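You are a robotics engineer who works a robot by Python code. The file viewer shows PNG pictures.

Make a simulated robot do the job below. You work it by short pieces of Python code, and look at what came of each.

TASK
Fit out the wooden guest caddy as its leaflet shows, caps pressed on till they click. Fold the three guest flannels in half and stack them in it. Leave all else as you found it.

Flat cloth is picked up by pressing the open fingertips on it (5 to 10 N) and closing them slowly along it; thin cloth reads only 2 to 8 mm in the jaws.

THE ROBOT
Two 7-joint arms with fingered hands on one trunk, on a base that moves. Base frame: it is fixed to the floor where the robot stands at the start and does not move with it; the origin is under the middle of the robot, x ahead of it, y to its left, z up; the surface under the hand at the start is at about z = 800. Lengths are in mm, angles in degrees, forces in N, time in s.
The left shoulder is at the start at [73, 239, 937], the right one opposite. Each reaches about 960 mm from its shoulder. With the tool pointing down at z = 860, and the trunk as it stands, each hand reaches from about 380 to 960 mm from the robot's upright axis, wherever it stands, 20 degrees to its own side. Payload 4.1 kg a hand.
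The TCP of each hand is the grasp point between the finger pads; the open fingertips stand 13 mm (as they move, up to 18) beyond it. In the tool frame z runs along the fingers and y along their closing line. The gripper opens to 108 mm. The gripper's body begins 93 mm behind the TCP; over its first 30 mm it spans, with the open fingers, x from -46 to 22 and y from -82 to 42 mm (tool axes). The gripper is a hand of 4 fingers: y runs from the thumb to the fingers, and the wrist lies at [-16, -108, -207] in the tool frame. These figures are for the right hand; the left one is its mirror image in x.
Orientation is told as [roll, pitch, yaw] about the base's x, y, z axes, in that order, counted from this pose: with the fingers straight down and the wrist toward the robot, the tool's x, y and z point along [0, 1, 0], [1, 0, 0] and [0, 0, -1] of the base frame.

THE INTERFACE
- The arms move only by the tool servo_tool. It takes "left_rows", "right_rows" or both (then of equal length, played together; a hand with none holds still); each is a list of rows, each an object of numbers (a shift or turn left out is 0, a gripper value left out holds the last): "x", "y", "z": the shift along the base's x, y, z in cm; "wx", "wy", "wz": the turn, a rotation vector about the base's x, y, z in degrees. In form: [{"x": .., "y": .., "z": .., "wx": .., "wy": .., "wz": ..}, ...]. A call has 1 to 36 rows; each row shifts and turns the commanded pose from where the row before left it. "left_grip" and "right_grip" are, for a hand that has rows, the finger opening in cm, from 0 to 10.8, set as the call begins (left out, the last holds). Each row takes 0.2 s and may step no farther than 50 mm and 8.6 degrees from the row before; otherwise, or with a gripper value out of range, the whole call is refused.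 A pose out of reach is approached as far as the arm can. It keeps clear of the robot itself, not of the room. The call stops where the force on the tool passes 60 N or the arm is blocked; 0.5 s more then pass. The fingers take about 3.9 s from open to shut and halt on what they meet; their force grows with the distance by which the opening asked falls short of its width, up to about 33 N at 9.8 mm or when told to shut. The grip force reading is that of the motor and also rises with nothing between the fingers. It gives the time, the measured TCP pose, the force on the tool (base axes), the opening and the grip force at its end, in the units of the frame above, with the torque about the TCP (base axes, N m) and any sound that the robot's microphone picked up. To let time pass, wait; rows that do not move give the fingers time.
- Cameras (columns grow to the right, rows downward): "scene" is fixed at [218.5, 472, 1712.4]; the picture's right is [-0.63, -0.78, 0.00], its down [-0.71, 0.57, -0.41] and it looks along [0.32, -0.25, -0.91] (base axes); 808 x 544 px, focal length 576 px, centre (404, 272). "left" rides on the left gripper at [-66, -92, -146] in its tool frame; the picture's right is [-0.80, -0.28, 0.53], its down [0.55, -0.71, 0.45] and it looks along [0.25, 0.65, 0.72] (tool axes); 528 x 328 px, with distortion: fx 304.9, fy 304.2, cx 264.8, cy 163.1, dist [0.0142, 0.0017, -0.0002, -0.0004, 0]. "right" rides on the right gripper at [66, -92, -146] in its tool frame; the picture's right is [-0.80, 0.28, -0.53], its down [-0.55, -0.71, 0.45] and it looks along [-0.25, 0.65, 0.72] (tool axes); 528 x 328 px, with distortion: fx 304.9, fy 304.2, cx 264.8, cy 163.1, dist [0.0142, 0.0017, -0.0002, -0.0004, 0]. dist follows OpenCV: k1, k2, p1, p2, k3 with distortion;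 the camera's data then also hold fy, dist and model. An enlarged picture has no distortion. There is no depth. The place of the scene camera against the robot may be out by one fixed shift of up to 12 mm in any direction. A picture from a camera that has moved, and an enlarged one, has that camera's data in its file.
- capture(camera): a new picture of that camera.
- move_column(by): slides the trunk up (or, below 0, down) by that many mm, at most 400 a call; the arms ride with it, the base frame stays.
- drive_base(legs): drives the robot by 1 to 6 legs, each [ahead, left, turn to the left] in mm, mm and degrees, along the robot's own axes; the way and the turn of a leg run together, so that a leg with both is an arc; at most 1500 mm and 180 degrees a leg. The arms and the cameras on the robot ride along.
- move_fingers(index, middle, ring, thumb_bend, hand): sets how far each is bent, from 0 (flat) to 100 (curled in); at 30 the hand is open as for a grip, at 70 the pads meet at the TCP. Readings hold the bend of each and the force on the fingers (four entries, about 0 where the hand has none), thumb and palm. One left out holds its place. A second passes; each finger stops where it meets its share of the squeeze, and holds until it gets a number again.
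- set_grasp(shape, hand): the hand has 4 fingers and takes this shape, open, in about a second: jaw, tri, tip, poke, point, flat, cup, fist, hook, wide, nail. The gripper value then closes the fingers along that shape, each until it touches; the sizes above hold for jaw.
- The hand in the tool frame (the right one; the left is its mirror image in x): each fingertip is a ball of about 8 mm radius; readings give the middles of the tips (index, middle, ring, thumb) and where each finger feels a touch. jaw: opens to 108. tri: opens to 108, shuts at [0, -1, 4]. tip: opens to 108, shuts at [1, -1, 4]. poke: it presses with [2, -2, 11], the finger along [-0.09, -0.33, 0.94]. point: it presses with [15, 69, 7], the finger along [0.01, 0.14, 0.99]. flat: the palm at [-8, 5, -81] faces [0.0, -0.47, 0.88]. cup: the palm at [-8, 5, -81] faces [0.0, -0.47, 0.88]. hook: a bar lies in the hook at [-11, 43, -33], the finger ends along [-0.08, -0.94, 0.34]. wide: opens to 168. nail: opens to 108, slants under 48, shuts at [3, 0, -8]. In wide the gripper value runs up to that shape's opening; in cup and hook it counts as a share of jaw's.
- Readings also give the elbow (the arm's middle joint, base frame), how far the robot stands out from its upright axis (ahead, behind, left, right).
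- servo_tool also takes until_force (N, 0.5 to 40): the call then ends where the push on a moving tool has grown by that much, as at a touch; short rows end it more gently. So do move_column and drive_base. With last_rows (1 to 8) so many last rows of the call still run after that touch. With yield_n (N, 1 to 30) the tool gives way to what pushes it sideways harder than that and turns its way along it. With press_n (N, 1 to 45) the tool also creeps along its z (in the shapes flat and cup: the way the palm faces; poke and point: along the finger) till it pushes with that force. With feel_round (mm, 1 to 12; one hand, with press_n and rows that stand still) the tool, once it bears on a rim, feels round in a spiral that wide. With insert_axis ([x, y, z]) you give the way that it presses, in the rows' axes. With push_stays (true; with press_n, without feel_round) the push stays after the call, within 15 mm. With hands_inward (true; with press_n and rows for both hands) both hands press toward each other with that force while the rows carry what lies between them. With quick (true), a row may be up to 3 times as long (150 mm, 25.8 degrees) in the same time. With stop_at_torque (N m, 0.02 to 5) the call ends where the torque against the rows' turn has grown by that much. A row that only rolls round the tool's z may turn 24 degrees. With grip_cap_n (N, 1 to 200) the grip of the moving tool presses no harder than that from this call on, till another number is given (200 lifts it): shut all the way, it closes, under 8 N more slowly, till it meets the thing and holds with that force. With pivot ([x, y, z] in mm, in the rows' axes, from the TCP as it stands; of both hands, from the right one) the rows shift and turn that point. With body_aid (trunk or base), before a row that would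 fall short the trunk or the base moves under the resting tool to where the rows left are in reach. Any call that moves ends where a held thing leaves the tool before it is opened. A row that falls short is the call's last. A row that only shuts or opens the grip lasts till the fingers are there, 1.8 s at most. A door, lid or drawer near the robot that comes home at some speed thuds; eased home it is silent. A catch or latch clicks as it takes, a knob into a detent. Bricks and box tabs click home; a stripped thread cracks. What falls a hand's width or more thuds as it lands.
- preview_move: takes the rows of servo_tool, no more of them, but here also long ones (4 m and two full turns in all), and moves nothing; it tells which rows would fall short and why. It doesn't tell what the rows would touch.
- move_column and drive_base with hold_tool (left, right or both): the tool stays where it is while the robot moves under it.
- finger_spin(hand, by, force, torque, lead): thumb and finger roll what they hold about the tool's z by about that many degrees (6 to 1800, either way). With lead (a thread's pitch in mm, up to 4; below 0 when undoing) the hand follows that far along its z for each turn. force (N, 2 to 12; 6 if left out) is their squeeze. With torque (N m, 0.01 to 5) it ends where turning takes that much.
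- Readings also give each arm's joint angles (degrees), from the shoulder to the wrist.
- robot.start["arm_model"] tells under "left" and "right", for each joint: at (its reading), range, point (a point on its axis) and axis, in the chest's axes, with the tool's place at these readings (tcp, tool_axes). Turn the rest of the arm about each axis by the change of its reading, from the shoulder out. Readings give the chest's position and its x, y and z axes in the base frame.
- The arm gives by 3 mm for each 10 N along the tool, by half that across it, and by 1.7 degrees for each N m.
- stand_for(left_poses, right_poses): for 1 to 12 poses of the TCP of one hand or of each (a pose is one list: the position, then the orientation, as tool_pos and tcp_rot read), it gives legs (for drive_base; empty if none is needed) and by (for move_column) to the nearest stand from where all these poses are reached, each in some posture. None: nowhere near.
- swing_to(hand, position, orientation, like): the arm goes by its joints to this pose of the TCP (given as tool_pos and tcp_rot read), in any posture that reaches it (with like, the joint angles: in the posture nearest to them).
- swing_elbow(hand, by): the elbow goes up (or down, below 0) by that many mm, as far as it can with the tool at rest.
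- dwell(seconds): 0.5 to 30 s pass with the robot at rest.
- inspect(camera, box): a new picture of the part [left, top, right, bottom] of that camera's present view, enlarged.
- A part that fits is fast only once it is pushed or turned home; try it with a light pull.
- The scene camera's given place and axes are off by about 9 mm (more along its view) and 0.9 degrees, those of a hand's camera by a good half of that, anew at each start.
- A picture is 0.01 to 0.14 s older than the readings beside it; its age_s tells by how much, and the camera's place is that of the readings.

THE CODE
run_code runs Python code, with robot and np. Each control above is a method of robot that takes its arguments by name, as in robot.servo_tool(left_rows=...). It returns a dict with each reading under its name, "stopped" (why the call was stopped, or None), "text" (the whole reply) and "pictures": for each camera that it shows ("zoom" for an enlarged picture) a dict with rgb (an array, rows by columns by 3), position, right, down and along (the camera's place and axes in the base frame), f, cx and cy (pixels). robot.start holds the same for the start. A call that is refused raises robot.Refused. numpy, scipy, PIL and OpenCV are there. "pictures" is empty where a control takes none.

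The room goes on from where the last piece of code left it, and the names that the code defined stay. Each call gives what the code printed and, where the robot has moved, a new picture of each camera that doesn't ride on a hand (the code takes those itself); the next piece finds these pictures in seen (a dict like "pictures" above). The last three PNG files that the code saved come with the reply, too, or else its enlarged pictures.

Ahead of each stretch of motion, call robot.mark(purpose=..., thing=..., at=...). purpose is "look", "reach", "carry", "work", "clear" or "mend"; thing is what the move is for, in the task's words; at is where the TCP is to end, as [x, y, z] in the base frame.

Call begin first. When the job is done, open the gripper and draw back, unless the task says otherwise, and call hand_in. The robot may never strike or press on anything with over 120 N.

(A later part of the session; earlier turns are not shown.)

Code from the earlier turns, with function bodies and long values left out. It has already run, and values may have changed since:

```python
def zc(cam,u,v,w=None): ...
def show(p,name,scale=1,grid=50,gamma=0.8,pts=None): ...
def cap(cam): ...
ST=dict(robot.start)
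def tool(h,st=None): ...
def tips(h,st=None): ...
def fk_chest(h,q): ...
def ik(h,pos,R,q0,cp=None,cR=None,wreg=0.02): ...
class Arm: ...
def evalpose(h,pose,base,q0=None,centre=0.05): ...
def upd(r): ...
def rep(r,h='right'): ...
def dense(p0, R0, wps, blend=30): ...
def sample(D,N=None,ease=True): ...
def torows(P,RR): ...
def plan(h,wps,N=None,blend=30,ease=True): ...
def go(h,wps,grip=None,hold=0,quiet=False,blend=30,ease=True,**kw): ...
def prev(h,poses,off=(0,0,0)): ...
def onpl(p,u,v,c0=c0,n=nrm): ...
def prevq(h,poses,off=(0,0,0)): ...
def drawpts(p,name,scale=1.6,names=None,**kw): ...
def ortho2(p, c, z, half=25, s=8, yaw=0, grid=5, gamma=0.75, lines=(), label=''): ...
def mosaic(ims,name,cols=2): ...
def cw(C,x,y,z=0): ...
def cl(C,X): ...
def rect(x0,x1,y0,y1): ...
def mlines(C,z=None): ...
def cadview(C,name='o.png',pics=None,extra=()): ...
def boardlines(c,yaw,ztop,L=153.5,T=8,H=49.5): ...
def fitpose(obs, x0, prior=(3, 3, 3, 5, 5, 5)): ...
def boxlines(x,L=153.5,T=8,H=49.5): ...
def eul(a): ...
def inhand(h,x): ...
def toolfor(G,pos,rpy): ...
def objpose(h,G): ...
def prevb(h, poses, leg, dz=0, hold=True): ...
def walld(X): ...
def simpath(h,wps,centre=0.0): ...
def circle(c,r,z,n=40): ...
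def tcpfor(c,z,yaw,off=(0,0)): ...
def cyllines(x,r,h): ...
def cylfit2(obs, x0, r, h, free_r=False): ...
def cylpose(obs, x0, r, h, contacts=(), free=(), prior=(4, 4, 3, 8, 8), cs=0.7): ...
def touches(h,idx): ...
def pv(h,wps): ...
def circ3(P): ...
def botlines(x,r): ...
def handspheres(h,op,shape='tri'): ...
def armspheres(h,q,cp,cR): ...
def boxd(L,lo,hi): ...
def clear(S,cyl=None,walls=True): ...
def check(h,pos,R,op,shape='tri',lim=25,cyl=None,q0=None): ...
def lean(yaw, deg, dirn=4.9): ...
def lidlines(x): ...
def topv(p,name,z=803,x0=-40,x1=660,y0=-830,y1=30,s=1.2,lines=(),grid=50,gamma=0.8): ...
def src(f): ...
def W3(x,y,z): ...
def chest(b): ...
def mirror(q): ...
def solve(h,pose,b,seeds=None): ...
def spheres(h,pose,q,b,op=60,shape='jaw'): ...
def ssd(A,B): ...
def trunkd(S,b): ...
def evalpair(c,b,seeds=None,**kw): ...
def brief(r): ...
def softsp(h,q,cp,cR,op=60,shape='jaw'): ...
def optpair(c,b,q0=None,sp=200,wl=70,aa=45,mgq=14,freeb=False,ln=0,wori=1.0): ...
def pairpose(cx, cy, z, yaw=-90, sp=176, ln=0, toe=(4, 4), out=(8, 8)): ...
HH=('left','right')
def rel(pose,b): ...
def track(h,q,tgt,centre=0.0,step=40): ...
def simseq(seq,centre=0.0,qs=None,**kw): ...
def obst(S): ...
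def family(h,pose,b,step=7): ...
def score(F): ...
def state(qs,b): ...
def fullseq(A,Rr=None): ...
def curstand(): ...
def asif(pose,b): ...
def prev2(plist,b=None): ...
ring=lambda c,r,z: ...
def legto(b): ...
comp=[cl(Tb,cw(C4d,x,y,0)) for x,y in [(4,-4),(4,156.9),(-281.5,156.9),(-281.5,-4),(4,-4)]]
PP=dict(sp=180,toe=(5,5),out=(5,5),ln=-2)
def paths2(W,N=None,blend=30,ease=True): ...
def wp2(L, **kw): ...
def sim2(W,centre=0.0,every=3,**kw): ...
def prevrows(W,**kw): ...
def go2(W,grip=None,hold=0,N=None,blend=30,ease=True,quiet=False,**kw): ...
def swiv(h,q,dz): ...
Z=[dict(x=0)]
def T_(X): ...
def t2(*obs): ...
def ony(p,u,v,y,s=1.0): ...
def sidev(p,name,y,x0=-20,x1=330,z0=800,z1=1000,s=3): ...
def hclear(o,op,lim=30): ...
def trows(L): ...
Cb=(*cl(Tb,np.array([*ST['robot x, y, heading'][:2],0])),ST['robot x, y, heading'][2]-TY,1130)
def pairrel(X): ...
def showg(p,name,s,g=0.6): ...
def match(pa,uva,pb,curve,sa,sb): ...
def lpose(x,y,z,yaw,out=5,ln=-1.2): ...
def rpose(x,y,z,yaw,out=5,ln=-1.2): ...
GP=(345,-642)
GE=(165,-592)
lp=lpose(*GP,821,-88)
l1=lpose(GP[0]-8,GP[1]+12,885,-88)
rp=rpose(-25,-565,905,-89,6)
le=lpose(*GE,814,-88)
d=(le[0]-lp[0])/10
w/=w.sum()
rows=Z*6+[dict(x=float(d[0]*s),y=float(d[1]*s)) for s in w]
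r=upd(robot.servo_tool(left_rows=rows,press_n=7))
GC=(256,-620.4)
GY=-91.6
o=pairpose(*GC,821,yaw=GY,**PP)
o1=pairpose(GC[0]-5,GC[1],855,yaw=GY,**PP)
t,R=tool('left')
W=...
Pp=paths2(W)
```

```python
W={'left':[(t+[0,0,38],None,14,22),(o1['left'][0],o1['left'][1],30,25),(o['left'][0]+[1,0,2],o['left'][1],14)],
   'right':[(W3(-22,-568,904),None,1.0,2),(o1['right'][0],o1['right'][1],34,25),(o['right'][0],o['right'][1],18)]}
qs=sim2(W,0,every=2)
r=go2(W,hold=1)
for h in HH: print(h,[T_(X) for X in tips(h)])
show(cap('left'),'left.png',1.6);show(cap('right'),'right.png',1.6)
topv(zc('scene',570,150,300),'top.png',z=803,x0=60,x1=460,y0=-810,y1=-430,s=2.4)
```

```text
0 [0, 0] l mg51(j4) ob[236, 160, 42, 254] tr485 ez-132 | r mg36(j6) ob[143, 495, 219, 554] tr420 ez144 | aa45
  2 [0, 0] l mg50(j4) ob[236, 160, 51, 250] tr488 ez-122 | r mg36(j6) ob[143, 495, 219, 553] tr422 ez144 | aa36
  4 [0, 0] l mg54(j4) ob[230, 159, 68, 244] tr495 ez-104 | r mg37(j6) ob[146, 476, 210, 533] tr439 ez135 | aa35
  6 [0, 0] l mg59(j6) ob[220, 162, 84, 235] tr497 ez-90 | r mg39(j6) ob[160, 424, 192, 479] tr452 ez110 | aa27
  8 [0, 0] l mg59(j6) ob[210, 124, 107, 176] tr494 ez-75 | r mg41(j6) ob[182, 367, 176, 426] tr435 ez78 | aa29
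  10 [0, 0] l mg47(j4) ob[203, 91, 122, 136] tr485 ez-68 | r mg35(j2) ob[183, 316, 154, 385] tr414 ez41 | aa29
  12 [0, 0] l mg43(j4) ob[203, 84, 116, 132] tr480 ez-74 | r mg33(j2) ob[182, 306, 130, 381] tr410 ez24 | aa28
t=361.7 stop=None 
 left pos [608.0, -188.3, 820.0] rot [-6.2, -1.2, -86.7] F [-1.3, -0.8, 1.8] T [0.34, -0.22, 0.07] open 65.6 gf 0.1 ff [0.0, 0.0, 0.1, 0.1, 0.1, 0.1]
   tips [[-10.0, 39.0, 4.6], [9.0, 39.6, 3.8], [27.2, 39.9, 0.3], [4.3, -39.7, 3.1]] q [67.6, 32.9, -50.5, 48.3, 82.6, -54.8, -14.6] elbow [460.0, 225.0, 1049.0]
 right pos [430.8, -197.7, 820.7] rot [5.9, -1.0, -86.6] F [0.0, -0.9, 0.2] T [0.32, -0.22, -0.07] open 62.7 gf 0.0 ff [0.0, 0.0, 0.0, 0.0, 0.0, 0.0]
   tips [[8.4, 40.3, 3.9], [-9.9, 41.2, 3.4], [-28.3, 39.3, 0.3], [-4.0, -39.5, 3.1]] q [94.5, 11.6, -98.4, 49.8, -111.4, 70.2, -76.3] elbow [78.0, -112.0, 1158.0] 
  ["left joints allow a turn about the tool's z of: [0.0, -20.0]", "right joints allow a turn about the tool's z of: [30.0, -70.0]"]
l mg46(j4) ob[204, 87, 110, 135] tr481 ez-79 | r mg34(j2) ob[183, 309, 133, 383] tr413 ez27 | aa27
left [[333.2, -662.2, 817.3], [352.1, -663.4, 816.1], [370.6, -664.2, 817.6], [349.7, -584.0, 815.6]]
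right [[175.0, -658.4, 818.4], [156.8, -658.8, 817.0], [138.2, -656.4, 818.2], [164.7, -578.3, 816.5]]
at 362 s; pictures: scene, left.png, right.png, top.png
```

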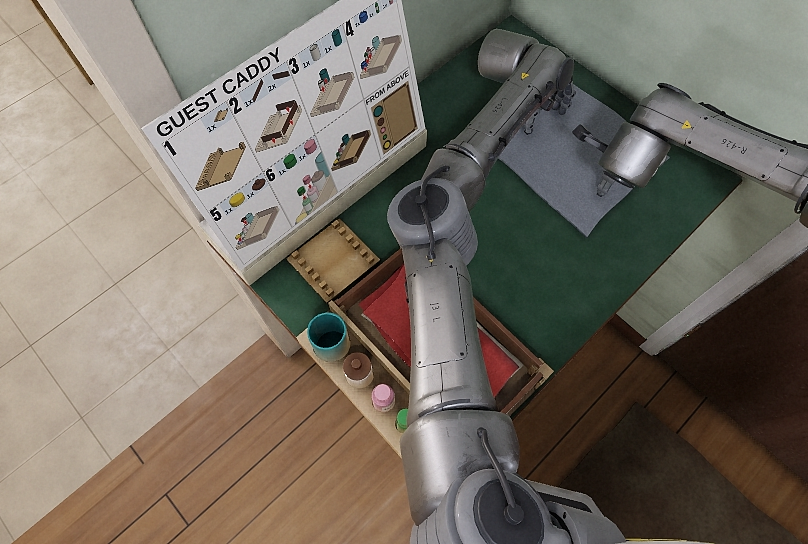

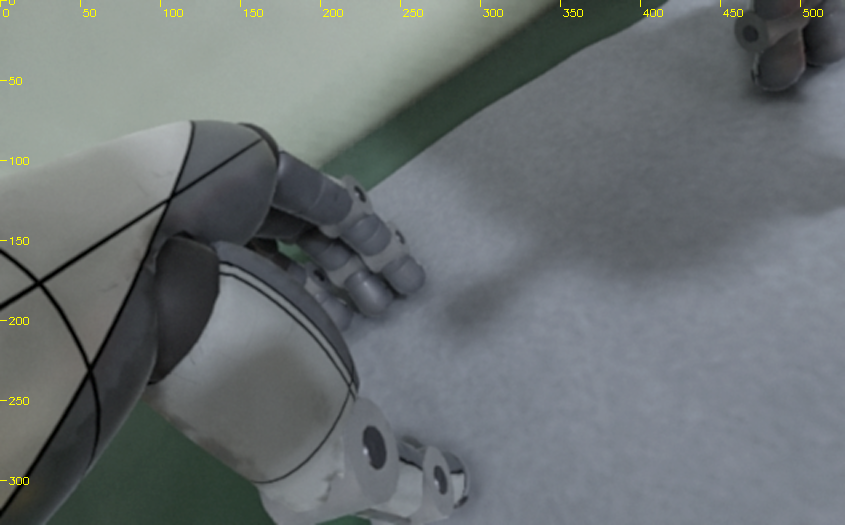

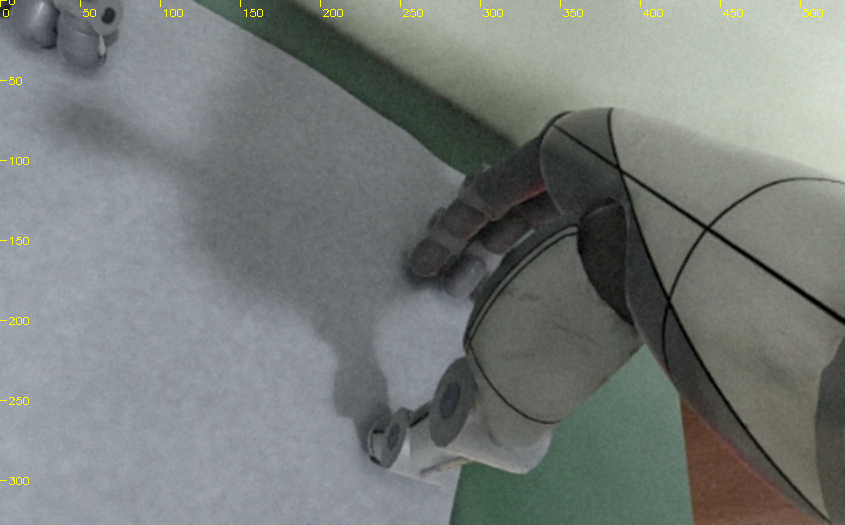

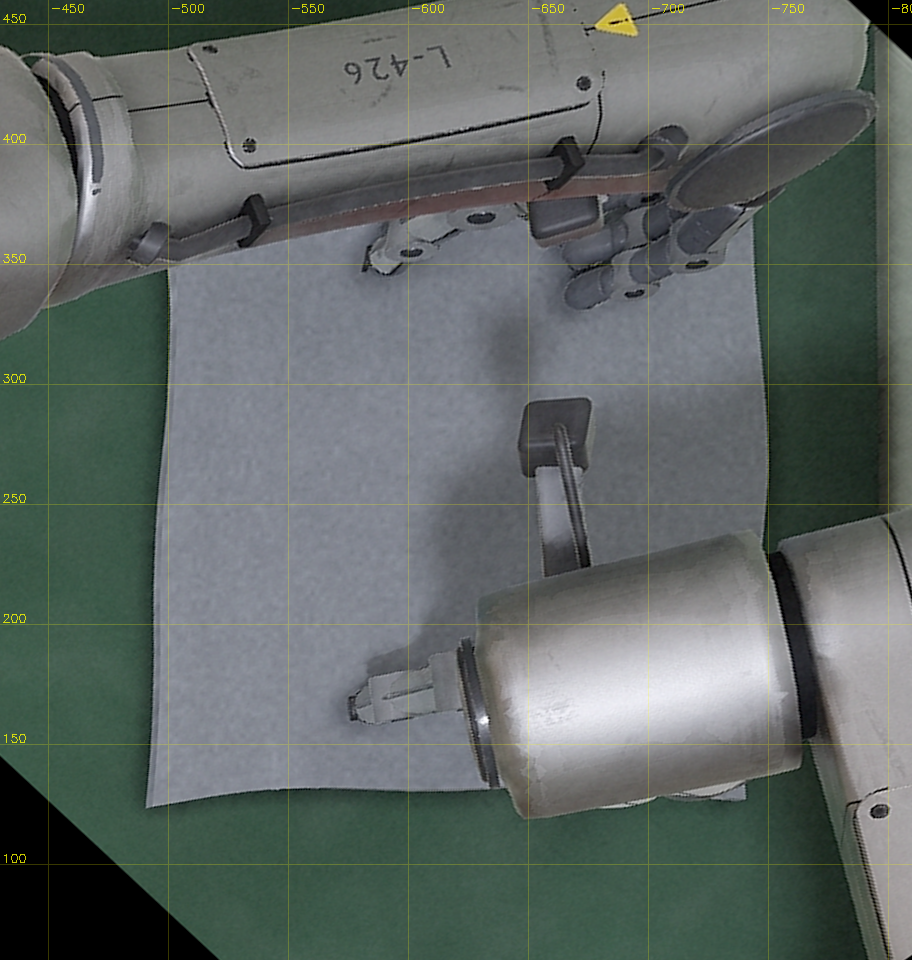

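```python
robot.mark(purpose='work',thing='grey flannel',at=[float(v) for v in pairpose(*GC,814,yaw=GY,**PP)['right'][0]])
rows=[dict(x=0.2,y=0.02,z=-0.1)]+Z*7
r=upd(robot.servo_tool(left_rows=rows,right_rows=rows,press_n=8));print(r['left_force'],r['right_force'],r['left_tool_pos'],r['right_tool_pos'])
if min(r['left_force'][2],r['right_force'][2])<6:
    r=upd(robot.servo_tool(left_rows=Z*3,right_rows=Z*3,press_n=8));print(r['left_force'],r['right_force'])
for h in HH: print(h,[T_(X) for X in tips(h)])
if min(r['left_force'][2],r['right_force'][2])>6:
    r=upd(robot.servo_tool(left_rows=Z*13,right_rows=Z*13,press_n=8,left_grip=0,right_grip=0,grip_cap_n=20));rep(r,'both')
for h in HH: print(h,[T_(X) for X in tips(h)])
for c in HH: show(cap(c),c+'.png',1.6)
topv(zc('scene',570,150,260),'top.png',z=803,x0=80,x1=420,y0=-790,y1=-460,s=2.4)
```

```text
[0.0, -0.8, 7.8] [-2.4, 0.6, 8.4] [608.7, -188.3, 814.5] [433.1, -198.2, 816.3]
left [[333.8, -662.3, 811.8], [352.8, -663.6, 810.4], [371.2, -664.3, 812.1], [349.7, -582.6, 810.4]]
right [[177.2, -659.1, 814.0], [160.8, -659.5, 812.1], [140.4, -657.1, 813.8], [167.0, -579.0, 812.1]]
t=370.0 stop=None 
 left pos [607.4, -189.6, 814.3] rot [-6.1, -1.4, -86.8] F [-1.2, -3.4, 7.6] T [0.38, 0.04, -0.28] open 0.0 gf 20.0 ff [0.0, 0.0, 0.0, 0.0, 0.0, 0.1]
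   tips [[-10.0, -1.9, 3.6], [10.7, -0.8, 3.2], [27.2, -0.8, 0.2], [0.7, -18.4, 2.4]] q [67.7, 31.6, -50.2, 45.7, 82.9, -54.4, -16.5] elbow [455.0, 218.0, 1047.0]
 right pos [433.7, -197.9, 814.8] rot [6.0, -1.1, -86.5] F [-0.1, 2.8, 10.1] T [-0.08, -0.18, -0.1] open 8.6 gf 19.3 ff [0.0, 0.1, 0.0, 0.1, 0.1, 0.0]
   tips [[7.6, 0.7, 3.3], [-9.9, 17.1, 2.6], [-27.1, 3.1, -0.6], [-0.6, -13.5, 1.9]] q [93.7, 10.4, -98.4, 47.4, -111.5, 69.4, -77.3] elbow [82.0, -107.0, 1150.0] 
  ['left_mean force: [-1.61, -2.89, 8.04]', 'right_mean force: [0.48, 1.61, 7.6]', "left joints allow a turn about the tool's z of: [0.0, -20.0]", "right joints allow a turn about the tool's z of: [30.0, -70.0]"]
left [[333.7, -622.6, 811.7], [354.3, -624.3, 810.0], [371.0, -624.8, 811.2], [344.9, -606.4, 811.4]]
right [[178.1, -619.2, 812.3], [160.2, -635.2, 811.5], [143.1, -620.8, 812.6], [170.1, -604.8, 812.6]]
at 370 s; pictures: scene, left.png, right.png, top.png
```

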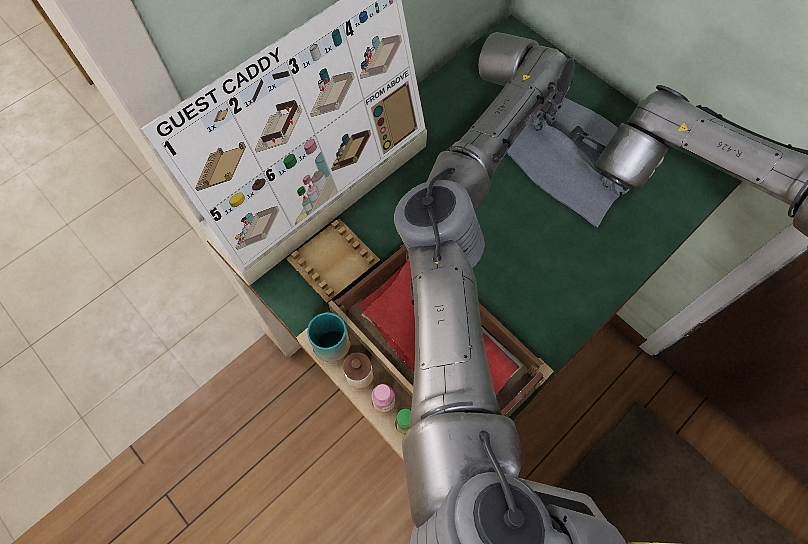

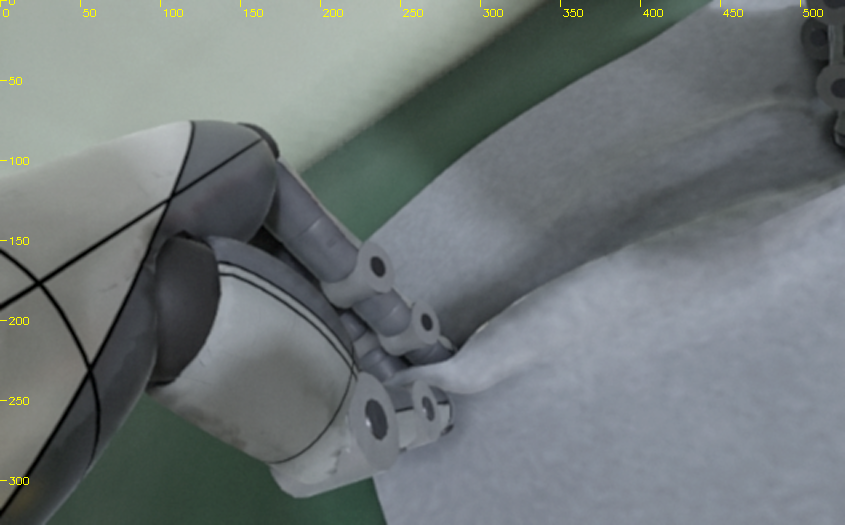

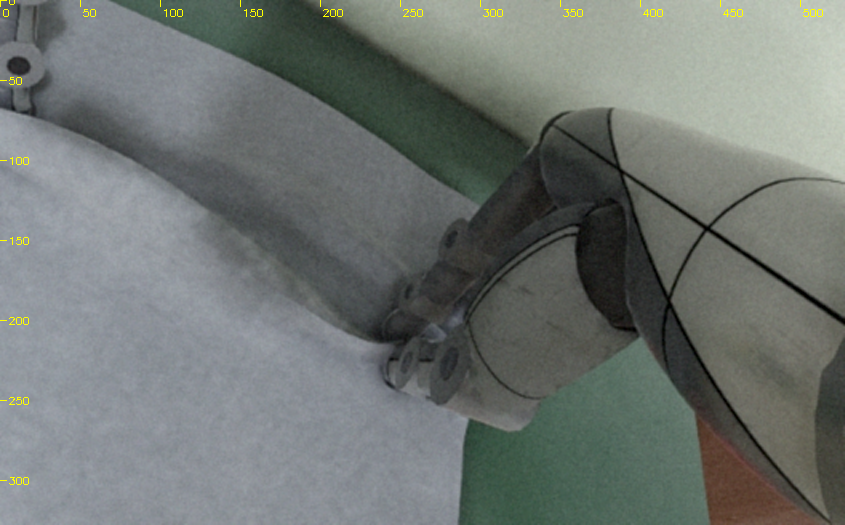

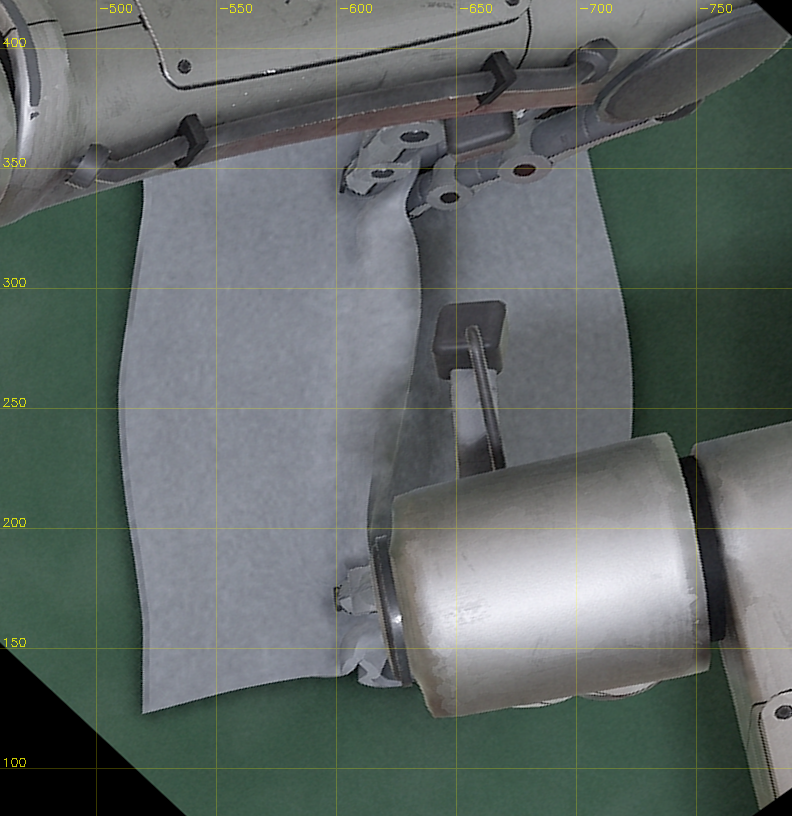

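```python
robot.mark(purpose='carry',thing='grey flannel',at=[float(v) for v in pairpose(165,-188,872,**PP)['right'][0]])
W=wp2([(257,-620,852,10,dict(sp=177)),(240,-605,995,20,dict(sp=180))],yaw=GY)
qs=sim2(W,0,every=4)
r=go2(W,hold=3)
pl=cap('left');pr=cap('right')
show(pl,'left.png',1.6);show(pr,'right.png',1.6)
zs=zc('scene',590,120,240);show(zs,'z.png',1.3)
```

```text
0 [0, 0] l mg41(j4) ob[202, 84, 109, 134] tr476 ez-81 | r mg32(j2) ob[181, 302, 123, 380] tr408 ez16 | aa24
  4 [0, 0] l mg45(j4) ob[204, 90, 122, 133] tr483 ez-67 | r mg34(j2) ob[183, 312, 156, 381] tr411 ez39 | aa26
  8 [0, 0] l mg53(j6) ob[211, 107, 144, 140] tr496 ez-40 | r mg39(j6) ob[190, 337, 224, 390] tr416 ez85 | aa28
  12 [0, 0] l mg48(j6) ob[219, 128, 169, 148] tr504 ez-7 | r mg34(j6) ob[197, 363, 295, 402] tr413 ez129 | aa27
  13 [0, 0] l mg47(j6) ob[219, 131, 173, 148] tr504 ez-3 | r mg34(j6) ob[198, 366, 303, 403] tr413 ez134 | aa27
t=374.5 stop=None 
 left pos [592.7, -172.2, 989.9] rot [-6.3, -1.2, -86.6] F [-1.0, -3.3, 0.3] T [0.47, 0.14, -0.29] open 0.0 gf 20.1 ff [0.0, 0.0, 0.1, 0.0, 0.0, 0.0]
   tips [[-10.0, -1.9, 3.6], [12.4, -0.6, 3.7], [28.0, 0.5, 0.0], [0.4, -17.1, 2.7]] q [75.0, 42.9, -47.8, 64.9, 82.9, -67.5, -0.8] elbow [492.0, 257.0, 1122.0]
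 right pos [411.2, -183.8, 989.4] rot [5.9, -1.0, -86.6] F [0.9, 0.0, -2.1] T [0.02, -0.24, -0.08] open 8.0 gf 20.1 ff [0.1, 0.0, 0.0, 0.0, 0.0, 0.0]
   tips [[9.9, 2.0, 4.1], [-9.5, 15.6, 1.3], [-27.1, 3.1, -0.6], [1.1, -12.1, 1.8]] q [107.6, 21.7, -93.3, 61.4, -103.5, 80.6, -79.3] elbow [42.9, -126.0, 1267.0] 
  ['left_mean force: [-0.87, -3.19, 0.1]', 'right_mean force: [0.54, -0.15, -2.03]', "left joints allow a turn about the tool's z of: [20.0, -30.0]", "right joints allow a turn about the tool's z of: [50.0, -80.0]"]
l mg47(j6) ob[222, 132, 168, 151] tr506 ez-7 | r mg34(j6) ob[199, 370, 302, 406] tr415 ez137 | aa28
at 375 s; pictures: scene, left.png, right.png, z.png
```

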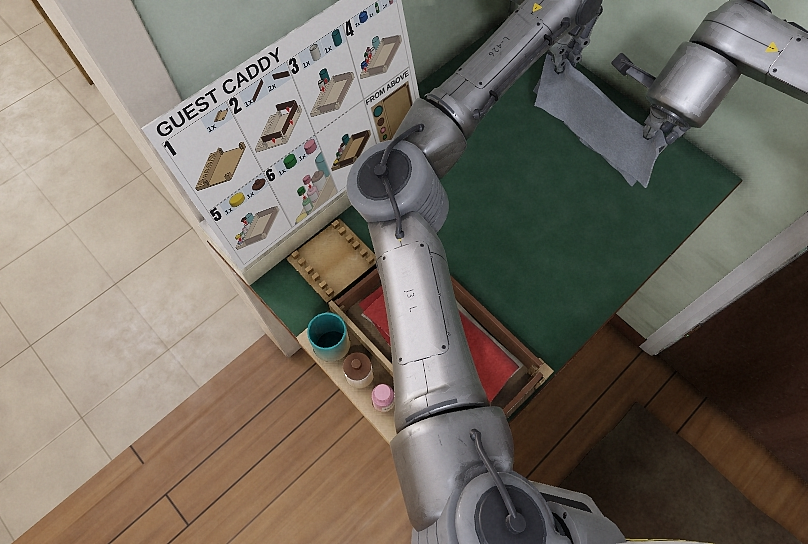

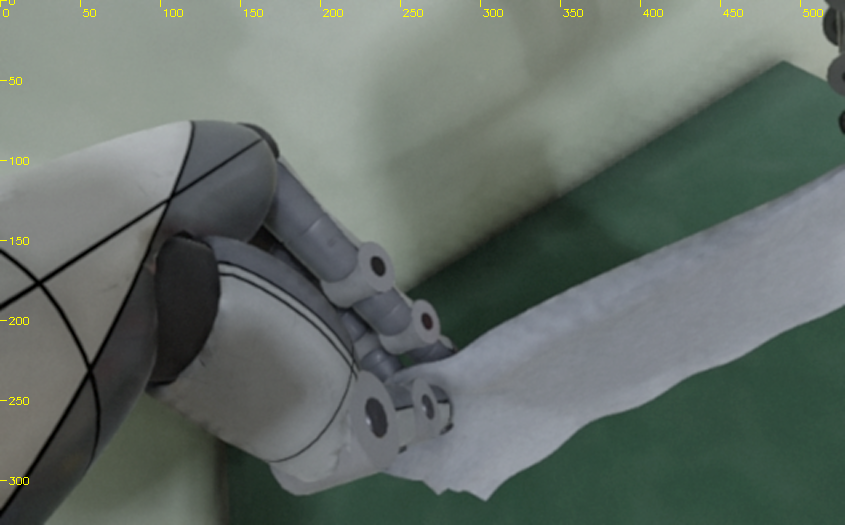

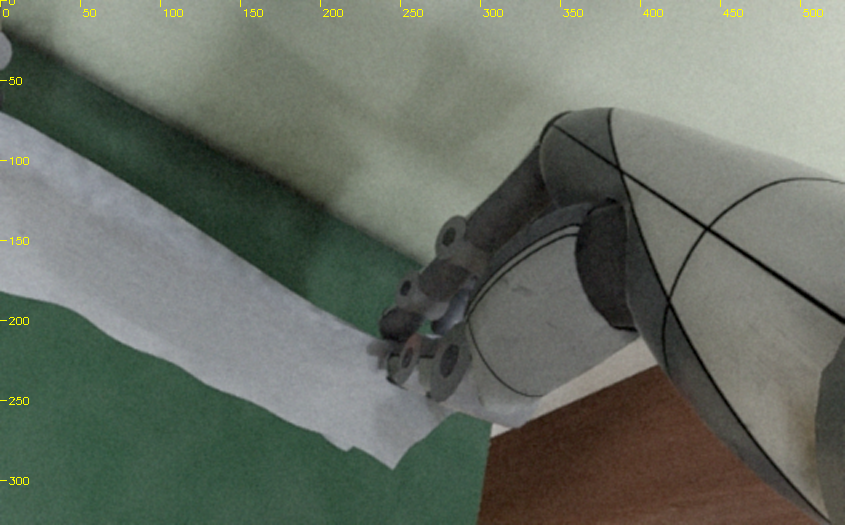

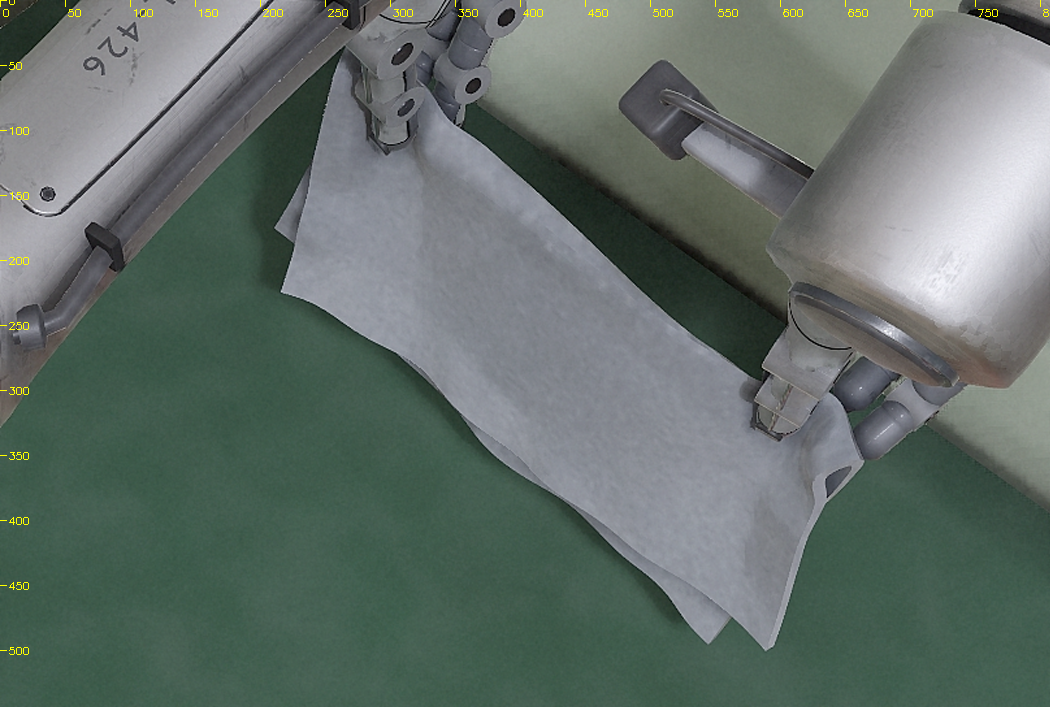

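```python
for n,a,b_ in [('far front',(zs,281,292,1.3),(pl,486,500,1.6)),('far back',(zs,274,228,1.3),(pl,439,494,1.6)),('near front',(zs,766,650,1.3),(pr,393,469,1.6)),('near back',(zs,708,643,1.3),(pr,346,451,1.6))]:
    X,e=t2(a,b_);print(n,pairrel(X),e)
PP['sp']=181
dh=Cb[2]-curstand()[2]
W=wp2([(135,-440,1000,32)],yaw=-90-dh)
print(prevrows(W));qs=sim2(W,0,every=3)
r=go2(W,quiet=True);print(r['stopped'],r['left_force'],r['right_force'])
if not r['stopped']:
    r=upd(robot.drive_base(legs=[legto(Cb)]));print(r['stopped'],np.round(curstand(),1))
    for h in HH: print(T_(tool(h)[0]))
    print(state({h:np.array(ST[h+'_joint angles']) for h in HH},curstand()))
pl=cap('left');pr=cap('right')
show(pl,'left.png',1.6);show(pr,'right.png',1.6)
zs=zc('scene',480,270,300);show(zs,'z.png',1.3)
```

```text
far front [ 115.7   18.  -116.4] [1.0, 1.0]
far back [131.4  12.1 -94.9] [1.2, 1.2]
near front [-134.2   12.4 -107.4] [0.2, 0.2]
near back [-112.4    4.9 -135.8] [0.3, 0.3]
every row is in reach
  0 [0, 0] l mg47(j6) ob[221, 128, 168, 147] tr505 ez-7 | r mg34(j6) ob[197, 366, 299, 403] tr414 ez134 | aa29
  3 [0, 0] l mg47(j6) ob[274, 147, 137, 180] tr523 ez-21 | r mg28(j6) ob[203, 392, 303, 422] tr413 ez159 | aa27
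  6 [0, 0] l mg39(j4) ob[339, 129, 130, 190] tr536 ez-24 | r mg22(j6) ob[212, 414, 274, 449] tr402 ez181 | aa26
  8 [0, 0] l mg31(j4) ob[370, 125, 132, 185] tr533 ez-22 | r mg19(j6) ob[220, 427, 263, 462] tr363 ez190 | aa27
None [-2.1, -1.1, 1.3] [2.2, -1.0, -0.4]
None [-316.3   78.7  -48.  1130.6]
[264.5, -269.9, 999.7]
[82.3, -269.5, 999.2]
l mg31(j4) ob[559, 187, 193, 208] tr531 ez-19 | r mg19(j6) ob[341, 404, 239, 438] tr361 ez190 | aa28
at 381 s; pictures: scene, left.png, right.png, z.png
```

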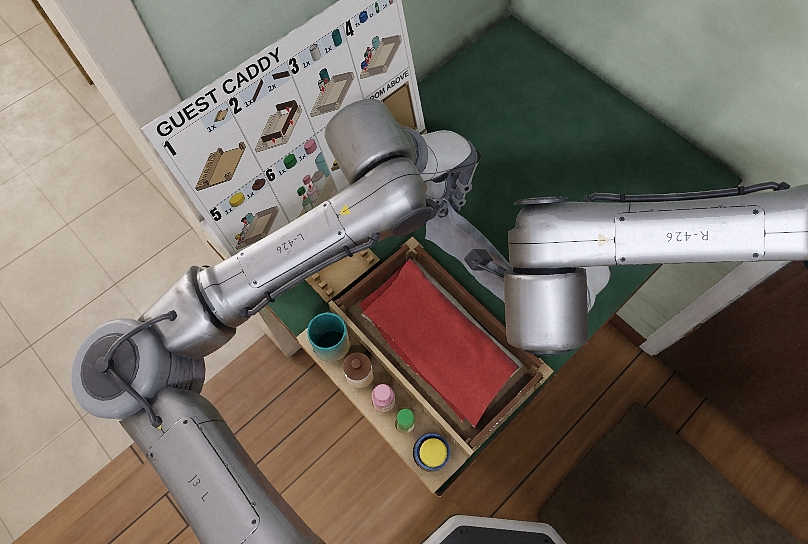

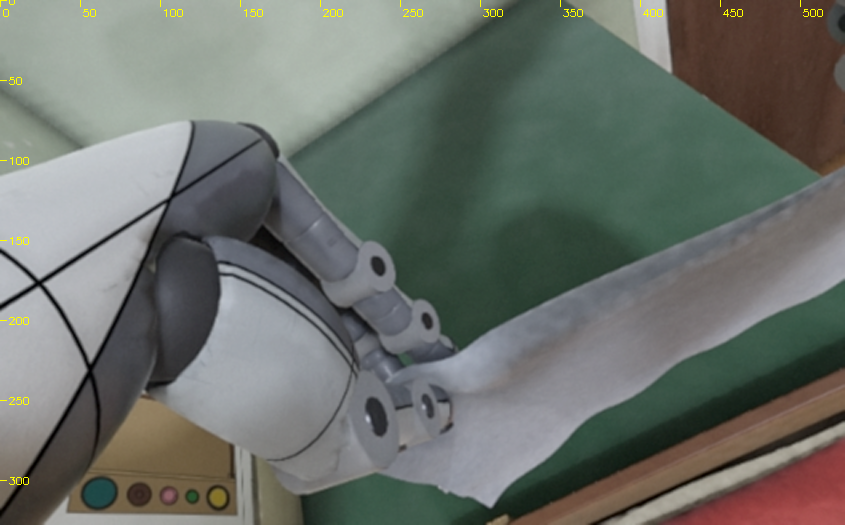

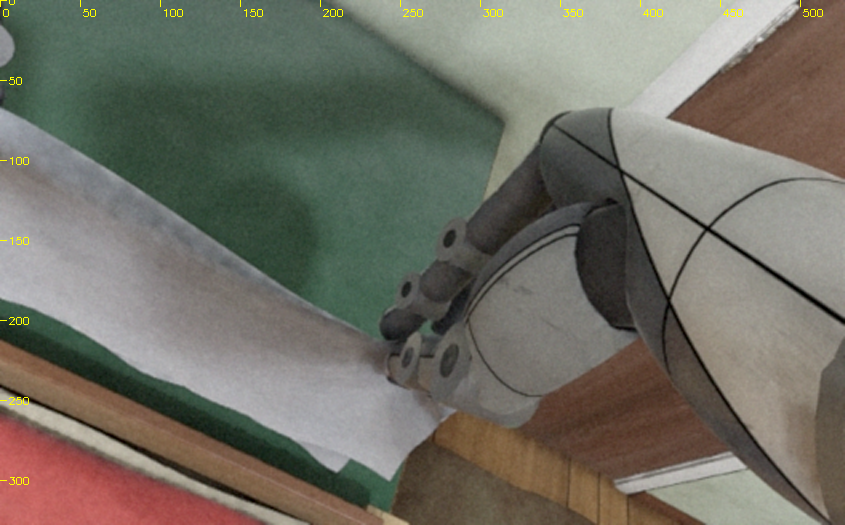

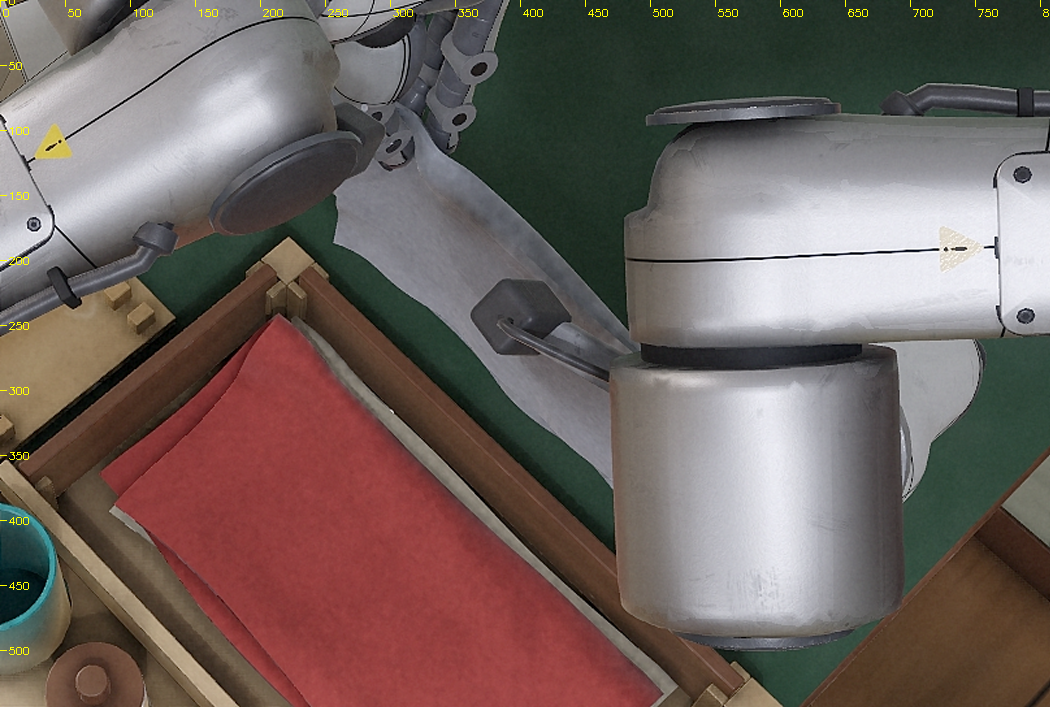

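```python
k=dict(PP);k['ln']=10;print(hclear(pairpose(164,-197,875,**k),0,20),hclear(pairpose(164,-197,880,**k),20,20))
W=wp2([(166,-205,1004,22,{},30),(164,-105,975,18,{},10),(164,-90,966,8,{},5),(164,-114,942,11,{},10),(164,-197,875,12,dict(ln=10))])
print(prevrows(W));qs=sim2(W,0,every=4)
r=go2(W,hold=1)
pl=cap('left');showg(pl,'zl.png',1.8,0.75)
pr=cap('right');showg(pr,'zr.png',1.8,0.75)
zs=zc('scene',430,340,240);showg(zs,'z.png',1.3,0.75)
```

```text
{'left': {'long': (8.3, 13), 'far': (15.5, 12)}, 'right': {'long': (8.2, 13)}} {'left': {'long': (12.0, 13), 'far': (16.6, 12)}, 'right': {'long': (12.0, 13)}}
every row is in reach
  0 [0, 0] l mg32(j4) ob[558, 183, 192, 208] tr535 ez-20 | r mg19(j6) ob[342, 400, 238, 435] tr365 ez189 | aa27
  4 [0, 0] l mg21(j4) ob[630, 190, 219, 216] tr505 ez-6 | r mg16(j6) ob[382, 401, 218, 436] tr324 ez192 | aa27
  8 [0, 0] l mg14(j4) ob[699, 187, 197, 227] tr489 ez18 | r mg14(j6) ob[432, 392, 196, 433] tr299 ez180 | aa22
  12 [0, 0] l mg11(j4) ob[733, 182, 175, 228] tr484 ez36 | r mg14(j6) ob[460, 384, 174, 432] tr291 ez165 | aa18
  16 [0, 0] l mg14(j4) ob[694, 174, 148, 227] tr490 ez-7 | r mg18(j6) ob[427, 377, 146, 432] tr300 ez148 | aa20
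  20 [0, 0] l mg20(j4) ob[643, 168, 127, 222] tr501 ez-41 | r mg24(j6) ob[382, 372, 126, 433] tr319 ez127 | aa24
  24 [0, 0] l mg26(j4) ob[599, 162, 120, 217] tr515 ez-61 | r mg28(j6) ob[346, 369, 120, 435] tr341 ez108 | aa27
t=388.7 stop=None 
 left pos [482.0, 230.6, 875.4] rot [-5.7, 9.9, -85.2] F [-2.2, -0.6, 2.4] T [0.29, -0.13, 0.06] open 0.0 gf 20.0 ff [0.0, 0.1, 0.0, 0.0, 0.0, 0.1]
   tips [[-10.0, -1.9, 3.6], [12.4, -0.6, 3.7], [28.0, 0.5, 0.0], [-0.6, -18.2, 3.4]] q [49.1, 66.3, -46.7, 118.7, 77.2, -68.2, 19.3] elbow [480.0, 648.0, 1067.0]
 right pos [301.3, 214.9, 875.6] rot [6.2, 9.8, -85.2] F [1.9, 1.3, -1.0] T [-0.12, 0.09, -0.14] open 6.7 gf 20.2 ff [0.1, 0.0, 0.0, 0.0, 0.0, 0.1]
   tips [[10.5, 1.4, 3.7], [-9.5, 15.6, 1.3], [-27.6, 1.6, 0.2], [1.1, -12.1, 1.8]] q [107.1, 15.9, -95.4, 97.9, -97.5, 84.0, -31.7] elbow [108.0, 28.0, 1251.0] 
  ["left joints allow a turn about the tool's z of: [190.0, -30.0]", "right joints allow a turn about the tool's z of: [340.0, -210.0]"]
l mg25(j4) ob[602, 167, 122, 217] tr510 ez-61 | r mg31(j6) ob[353, 372, 120, 439] tr337 ez121 | aa27
at 389 s; pictures: scene, zl.png, zr.png, z.png
```

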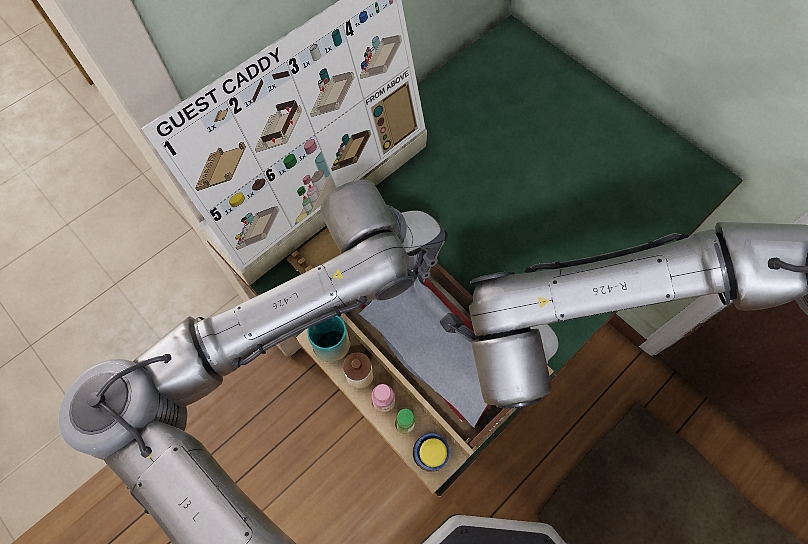

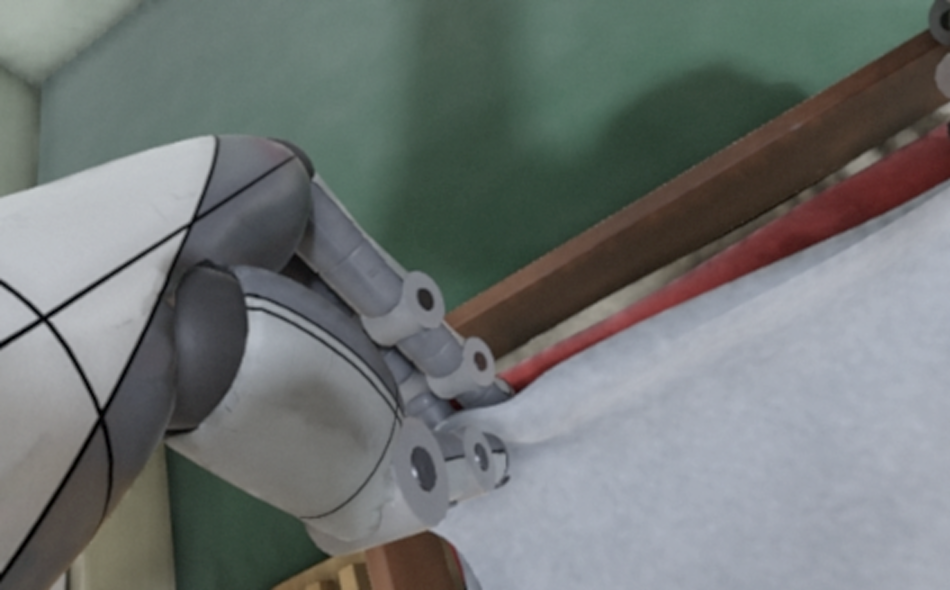

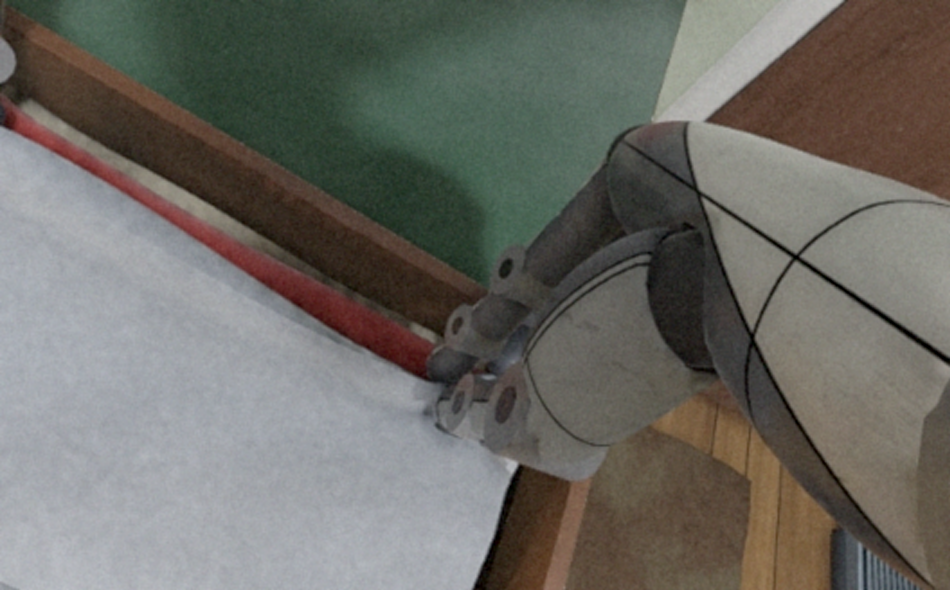

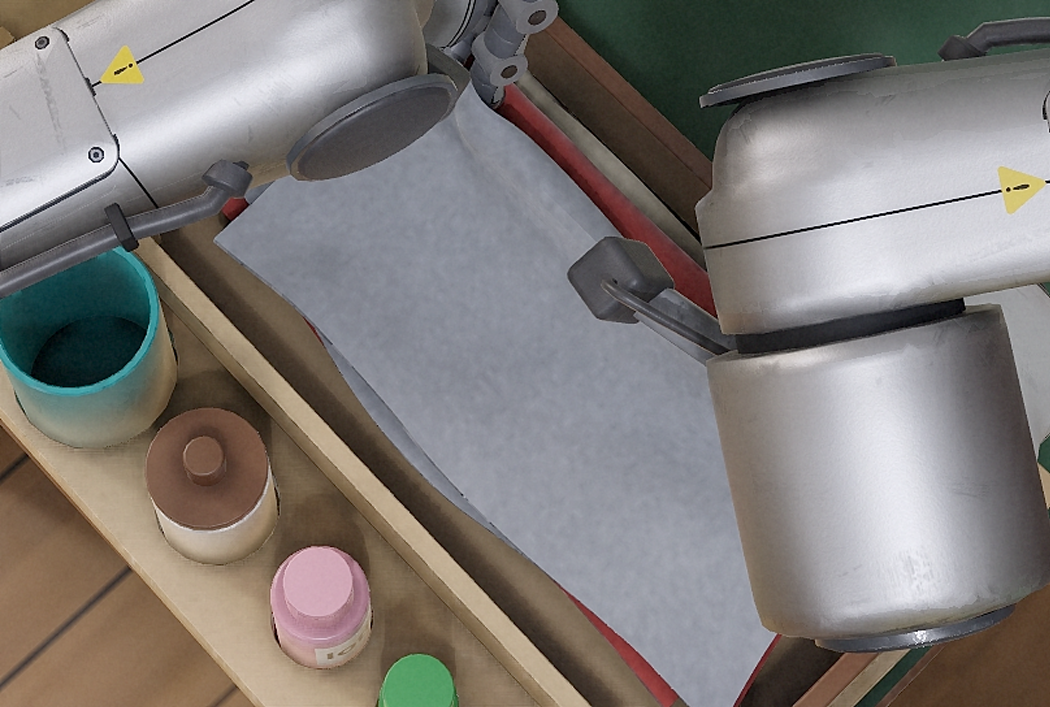

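```python
zs=zc('scene',450,392,135);showg(zs,'z.png',1.4,0.7)
topv(zc('scene',430,350,240),'top.png',z=828,x0=-10,x1=330,y0=-270,y1=-30,s=2.8,lines=[comp])
```

```text
at 389 s; pictures: z.png, top.png
```

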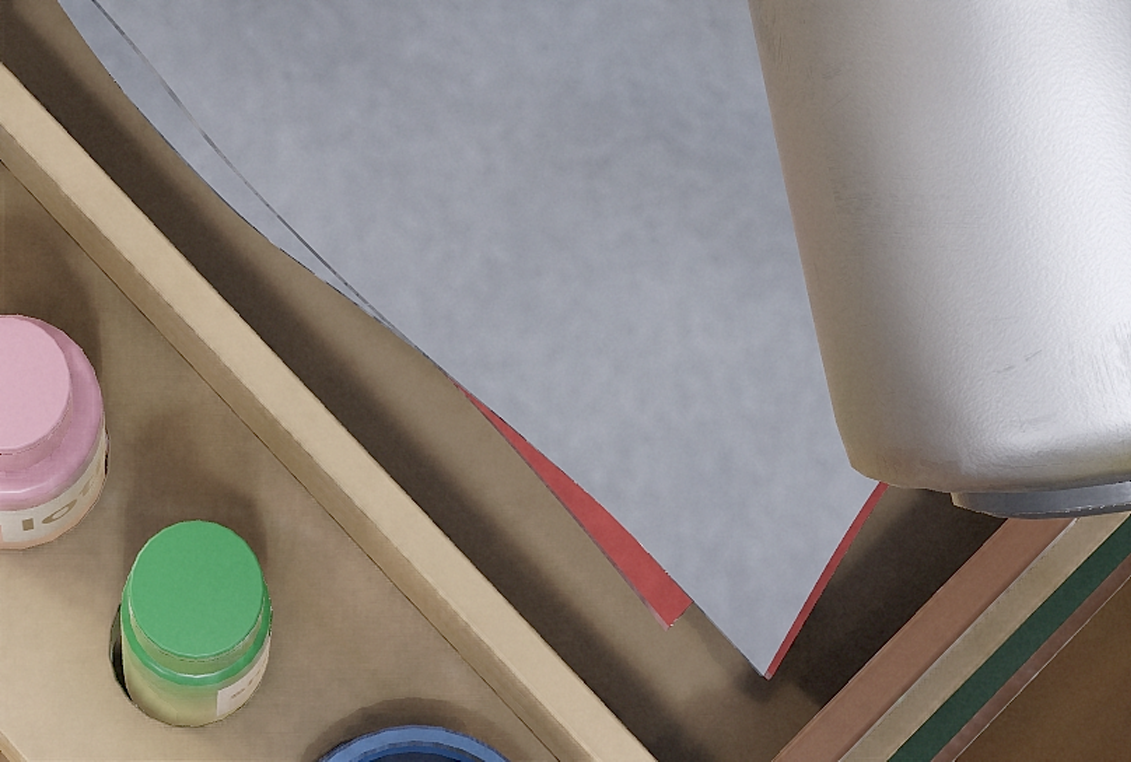

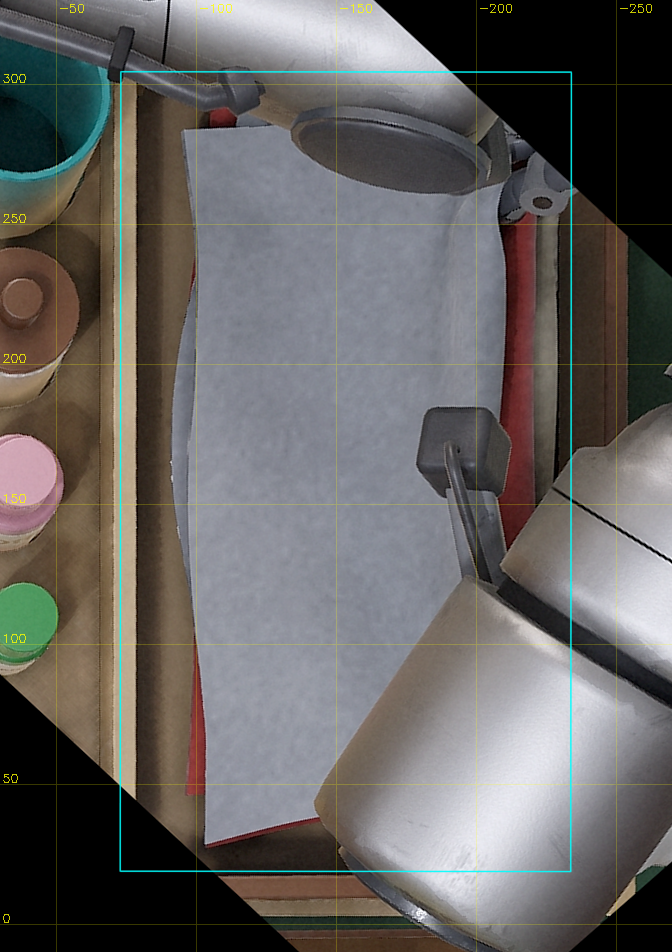

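```python
robot.mark(purpose='mend',thing='grey flannel',at=[float(v) for v in pairpose(164,-92,985,**PP)['right'][0]])
W=wp2([(164,-165,915,14,dict(ln=5),20),(164,-115,988,16,{},15),(164,-94,984,10)])
print(prevrows(W))
r=go2(W,hold=3)
pl=cap('left');showg(pl,'zl.png',1.8,0.75)
pr=cap('right');showg(pr,'zr.png',1.8,0.75)
zs=zc('scene',420,350,240);showg(zs,'z.png',1.3,0.75)
```

```text
every row is in reach
t=392.4 stop=None 
 left pos [473.4, 332.0, 984.2] rot [-6.1, -1.2, -84.9] F [-1.3, -2.9, 0.7] T [0.51, -0.09, -0.08] open 0.0 gf 20.2 ff [0.0, 0.0, 0.1, 0.0, 0.0, 0.0]
   tips [[-10.0, -1.9, 3.6], [12.4, -0.6, 3.7], [28.0, 0.5, 0.0], [-0.1, -17.6, 2.3]] q [36.4, 92.5, -27.8, 132.4, 96.7, -53.0, 12.3] elbow [428.0, 784.0, 1173.0]
 right pos [293.4, 316.8, 984.0] rot [5.6, -1.2, -85.1] F [-0.6, -1.9, -0.4] T [0.38, -0.37, 0.07] open 6.7 gf 20.2 ff [0.1, 0.0, 0.0, 0.0, 0.0, 0.0]
   tips [[10.5, 1.4, 3.7], [-9.5, 15.6, 1.3], [-27.6, 1.6, 0.2], [0.9, -10.7, 2.4]] q [120.4, 4.3, -84.1, 92.5, -88.9, 102.0, -27.6] elbow [135.0, 136.0, 1308.0] 
  ['left_mean force: [-1.19, -2.81, 0.72]', 'right_mean force: [-0.71, -1.87, -0.37]', "left joints allow a turn about the tool's z of: [190.0, -30.0]", "right joints allow a turn about the tool's z of: [0.0, -120.0]"]
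l mg11(j4) ob[736, 193, 201, 231] tr480 ez44 | r mg13(j6) ob[459, 394, 199, 435] tr288 ez178 | aa17
at 393 s; pictures: scene, zl.png, zr.png, z.png
```

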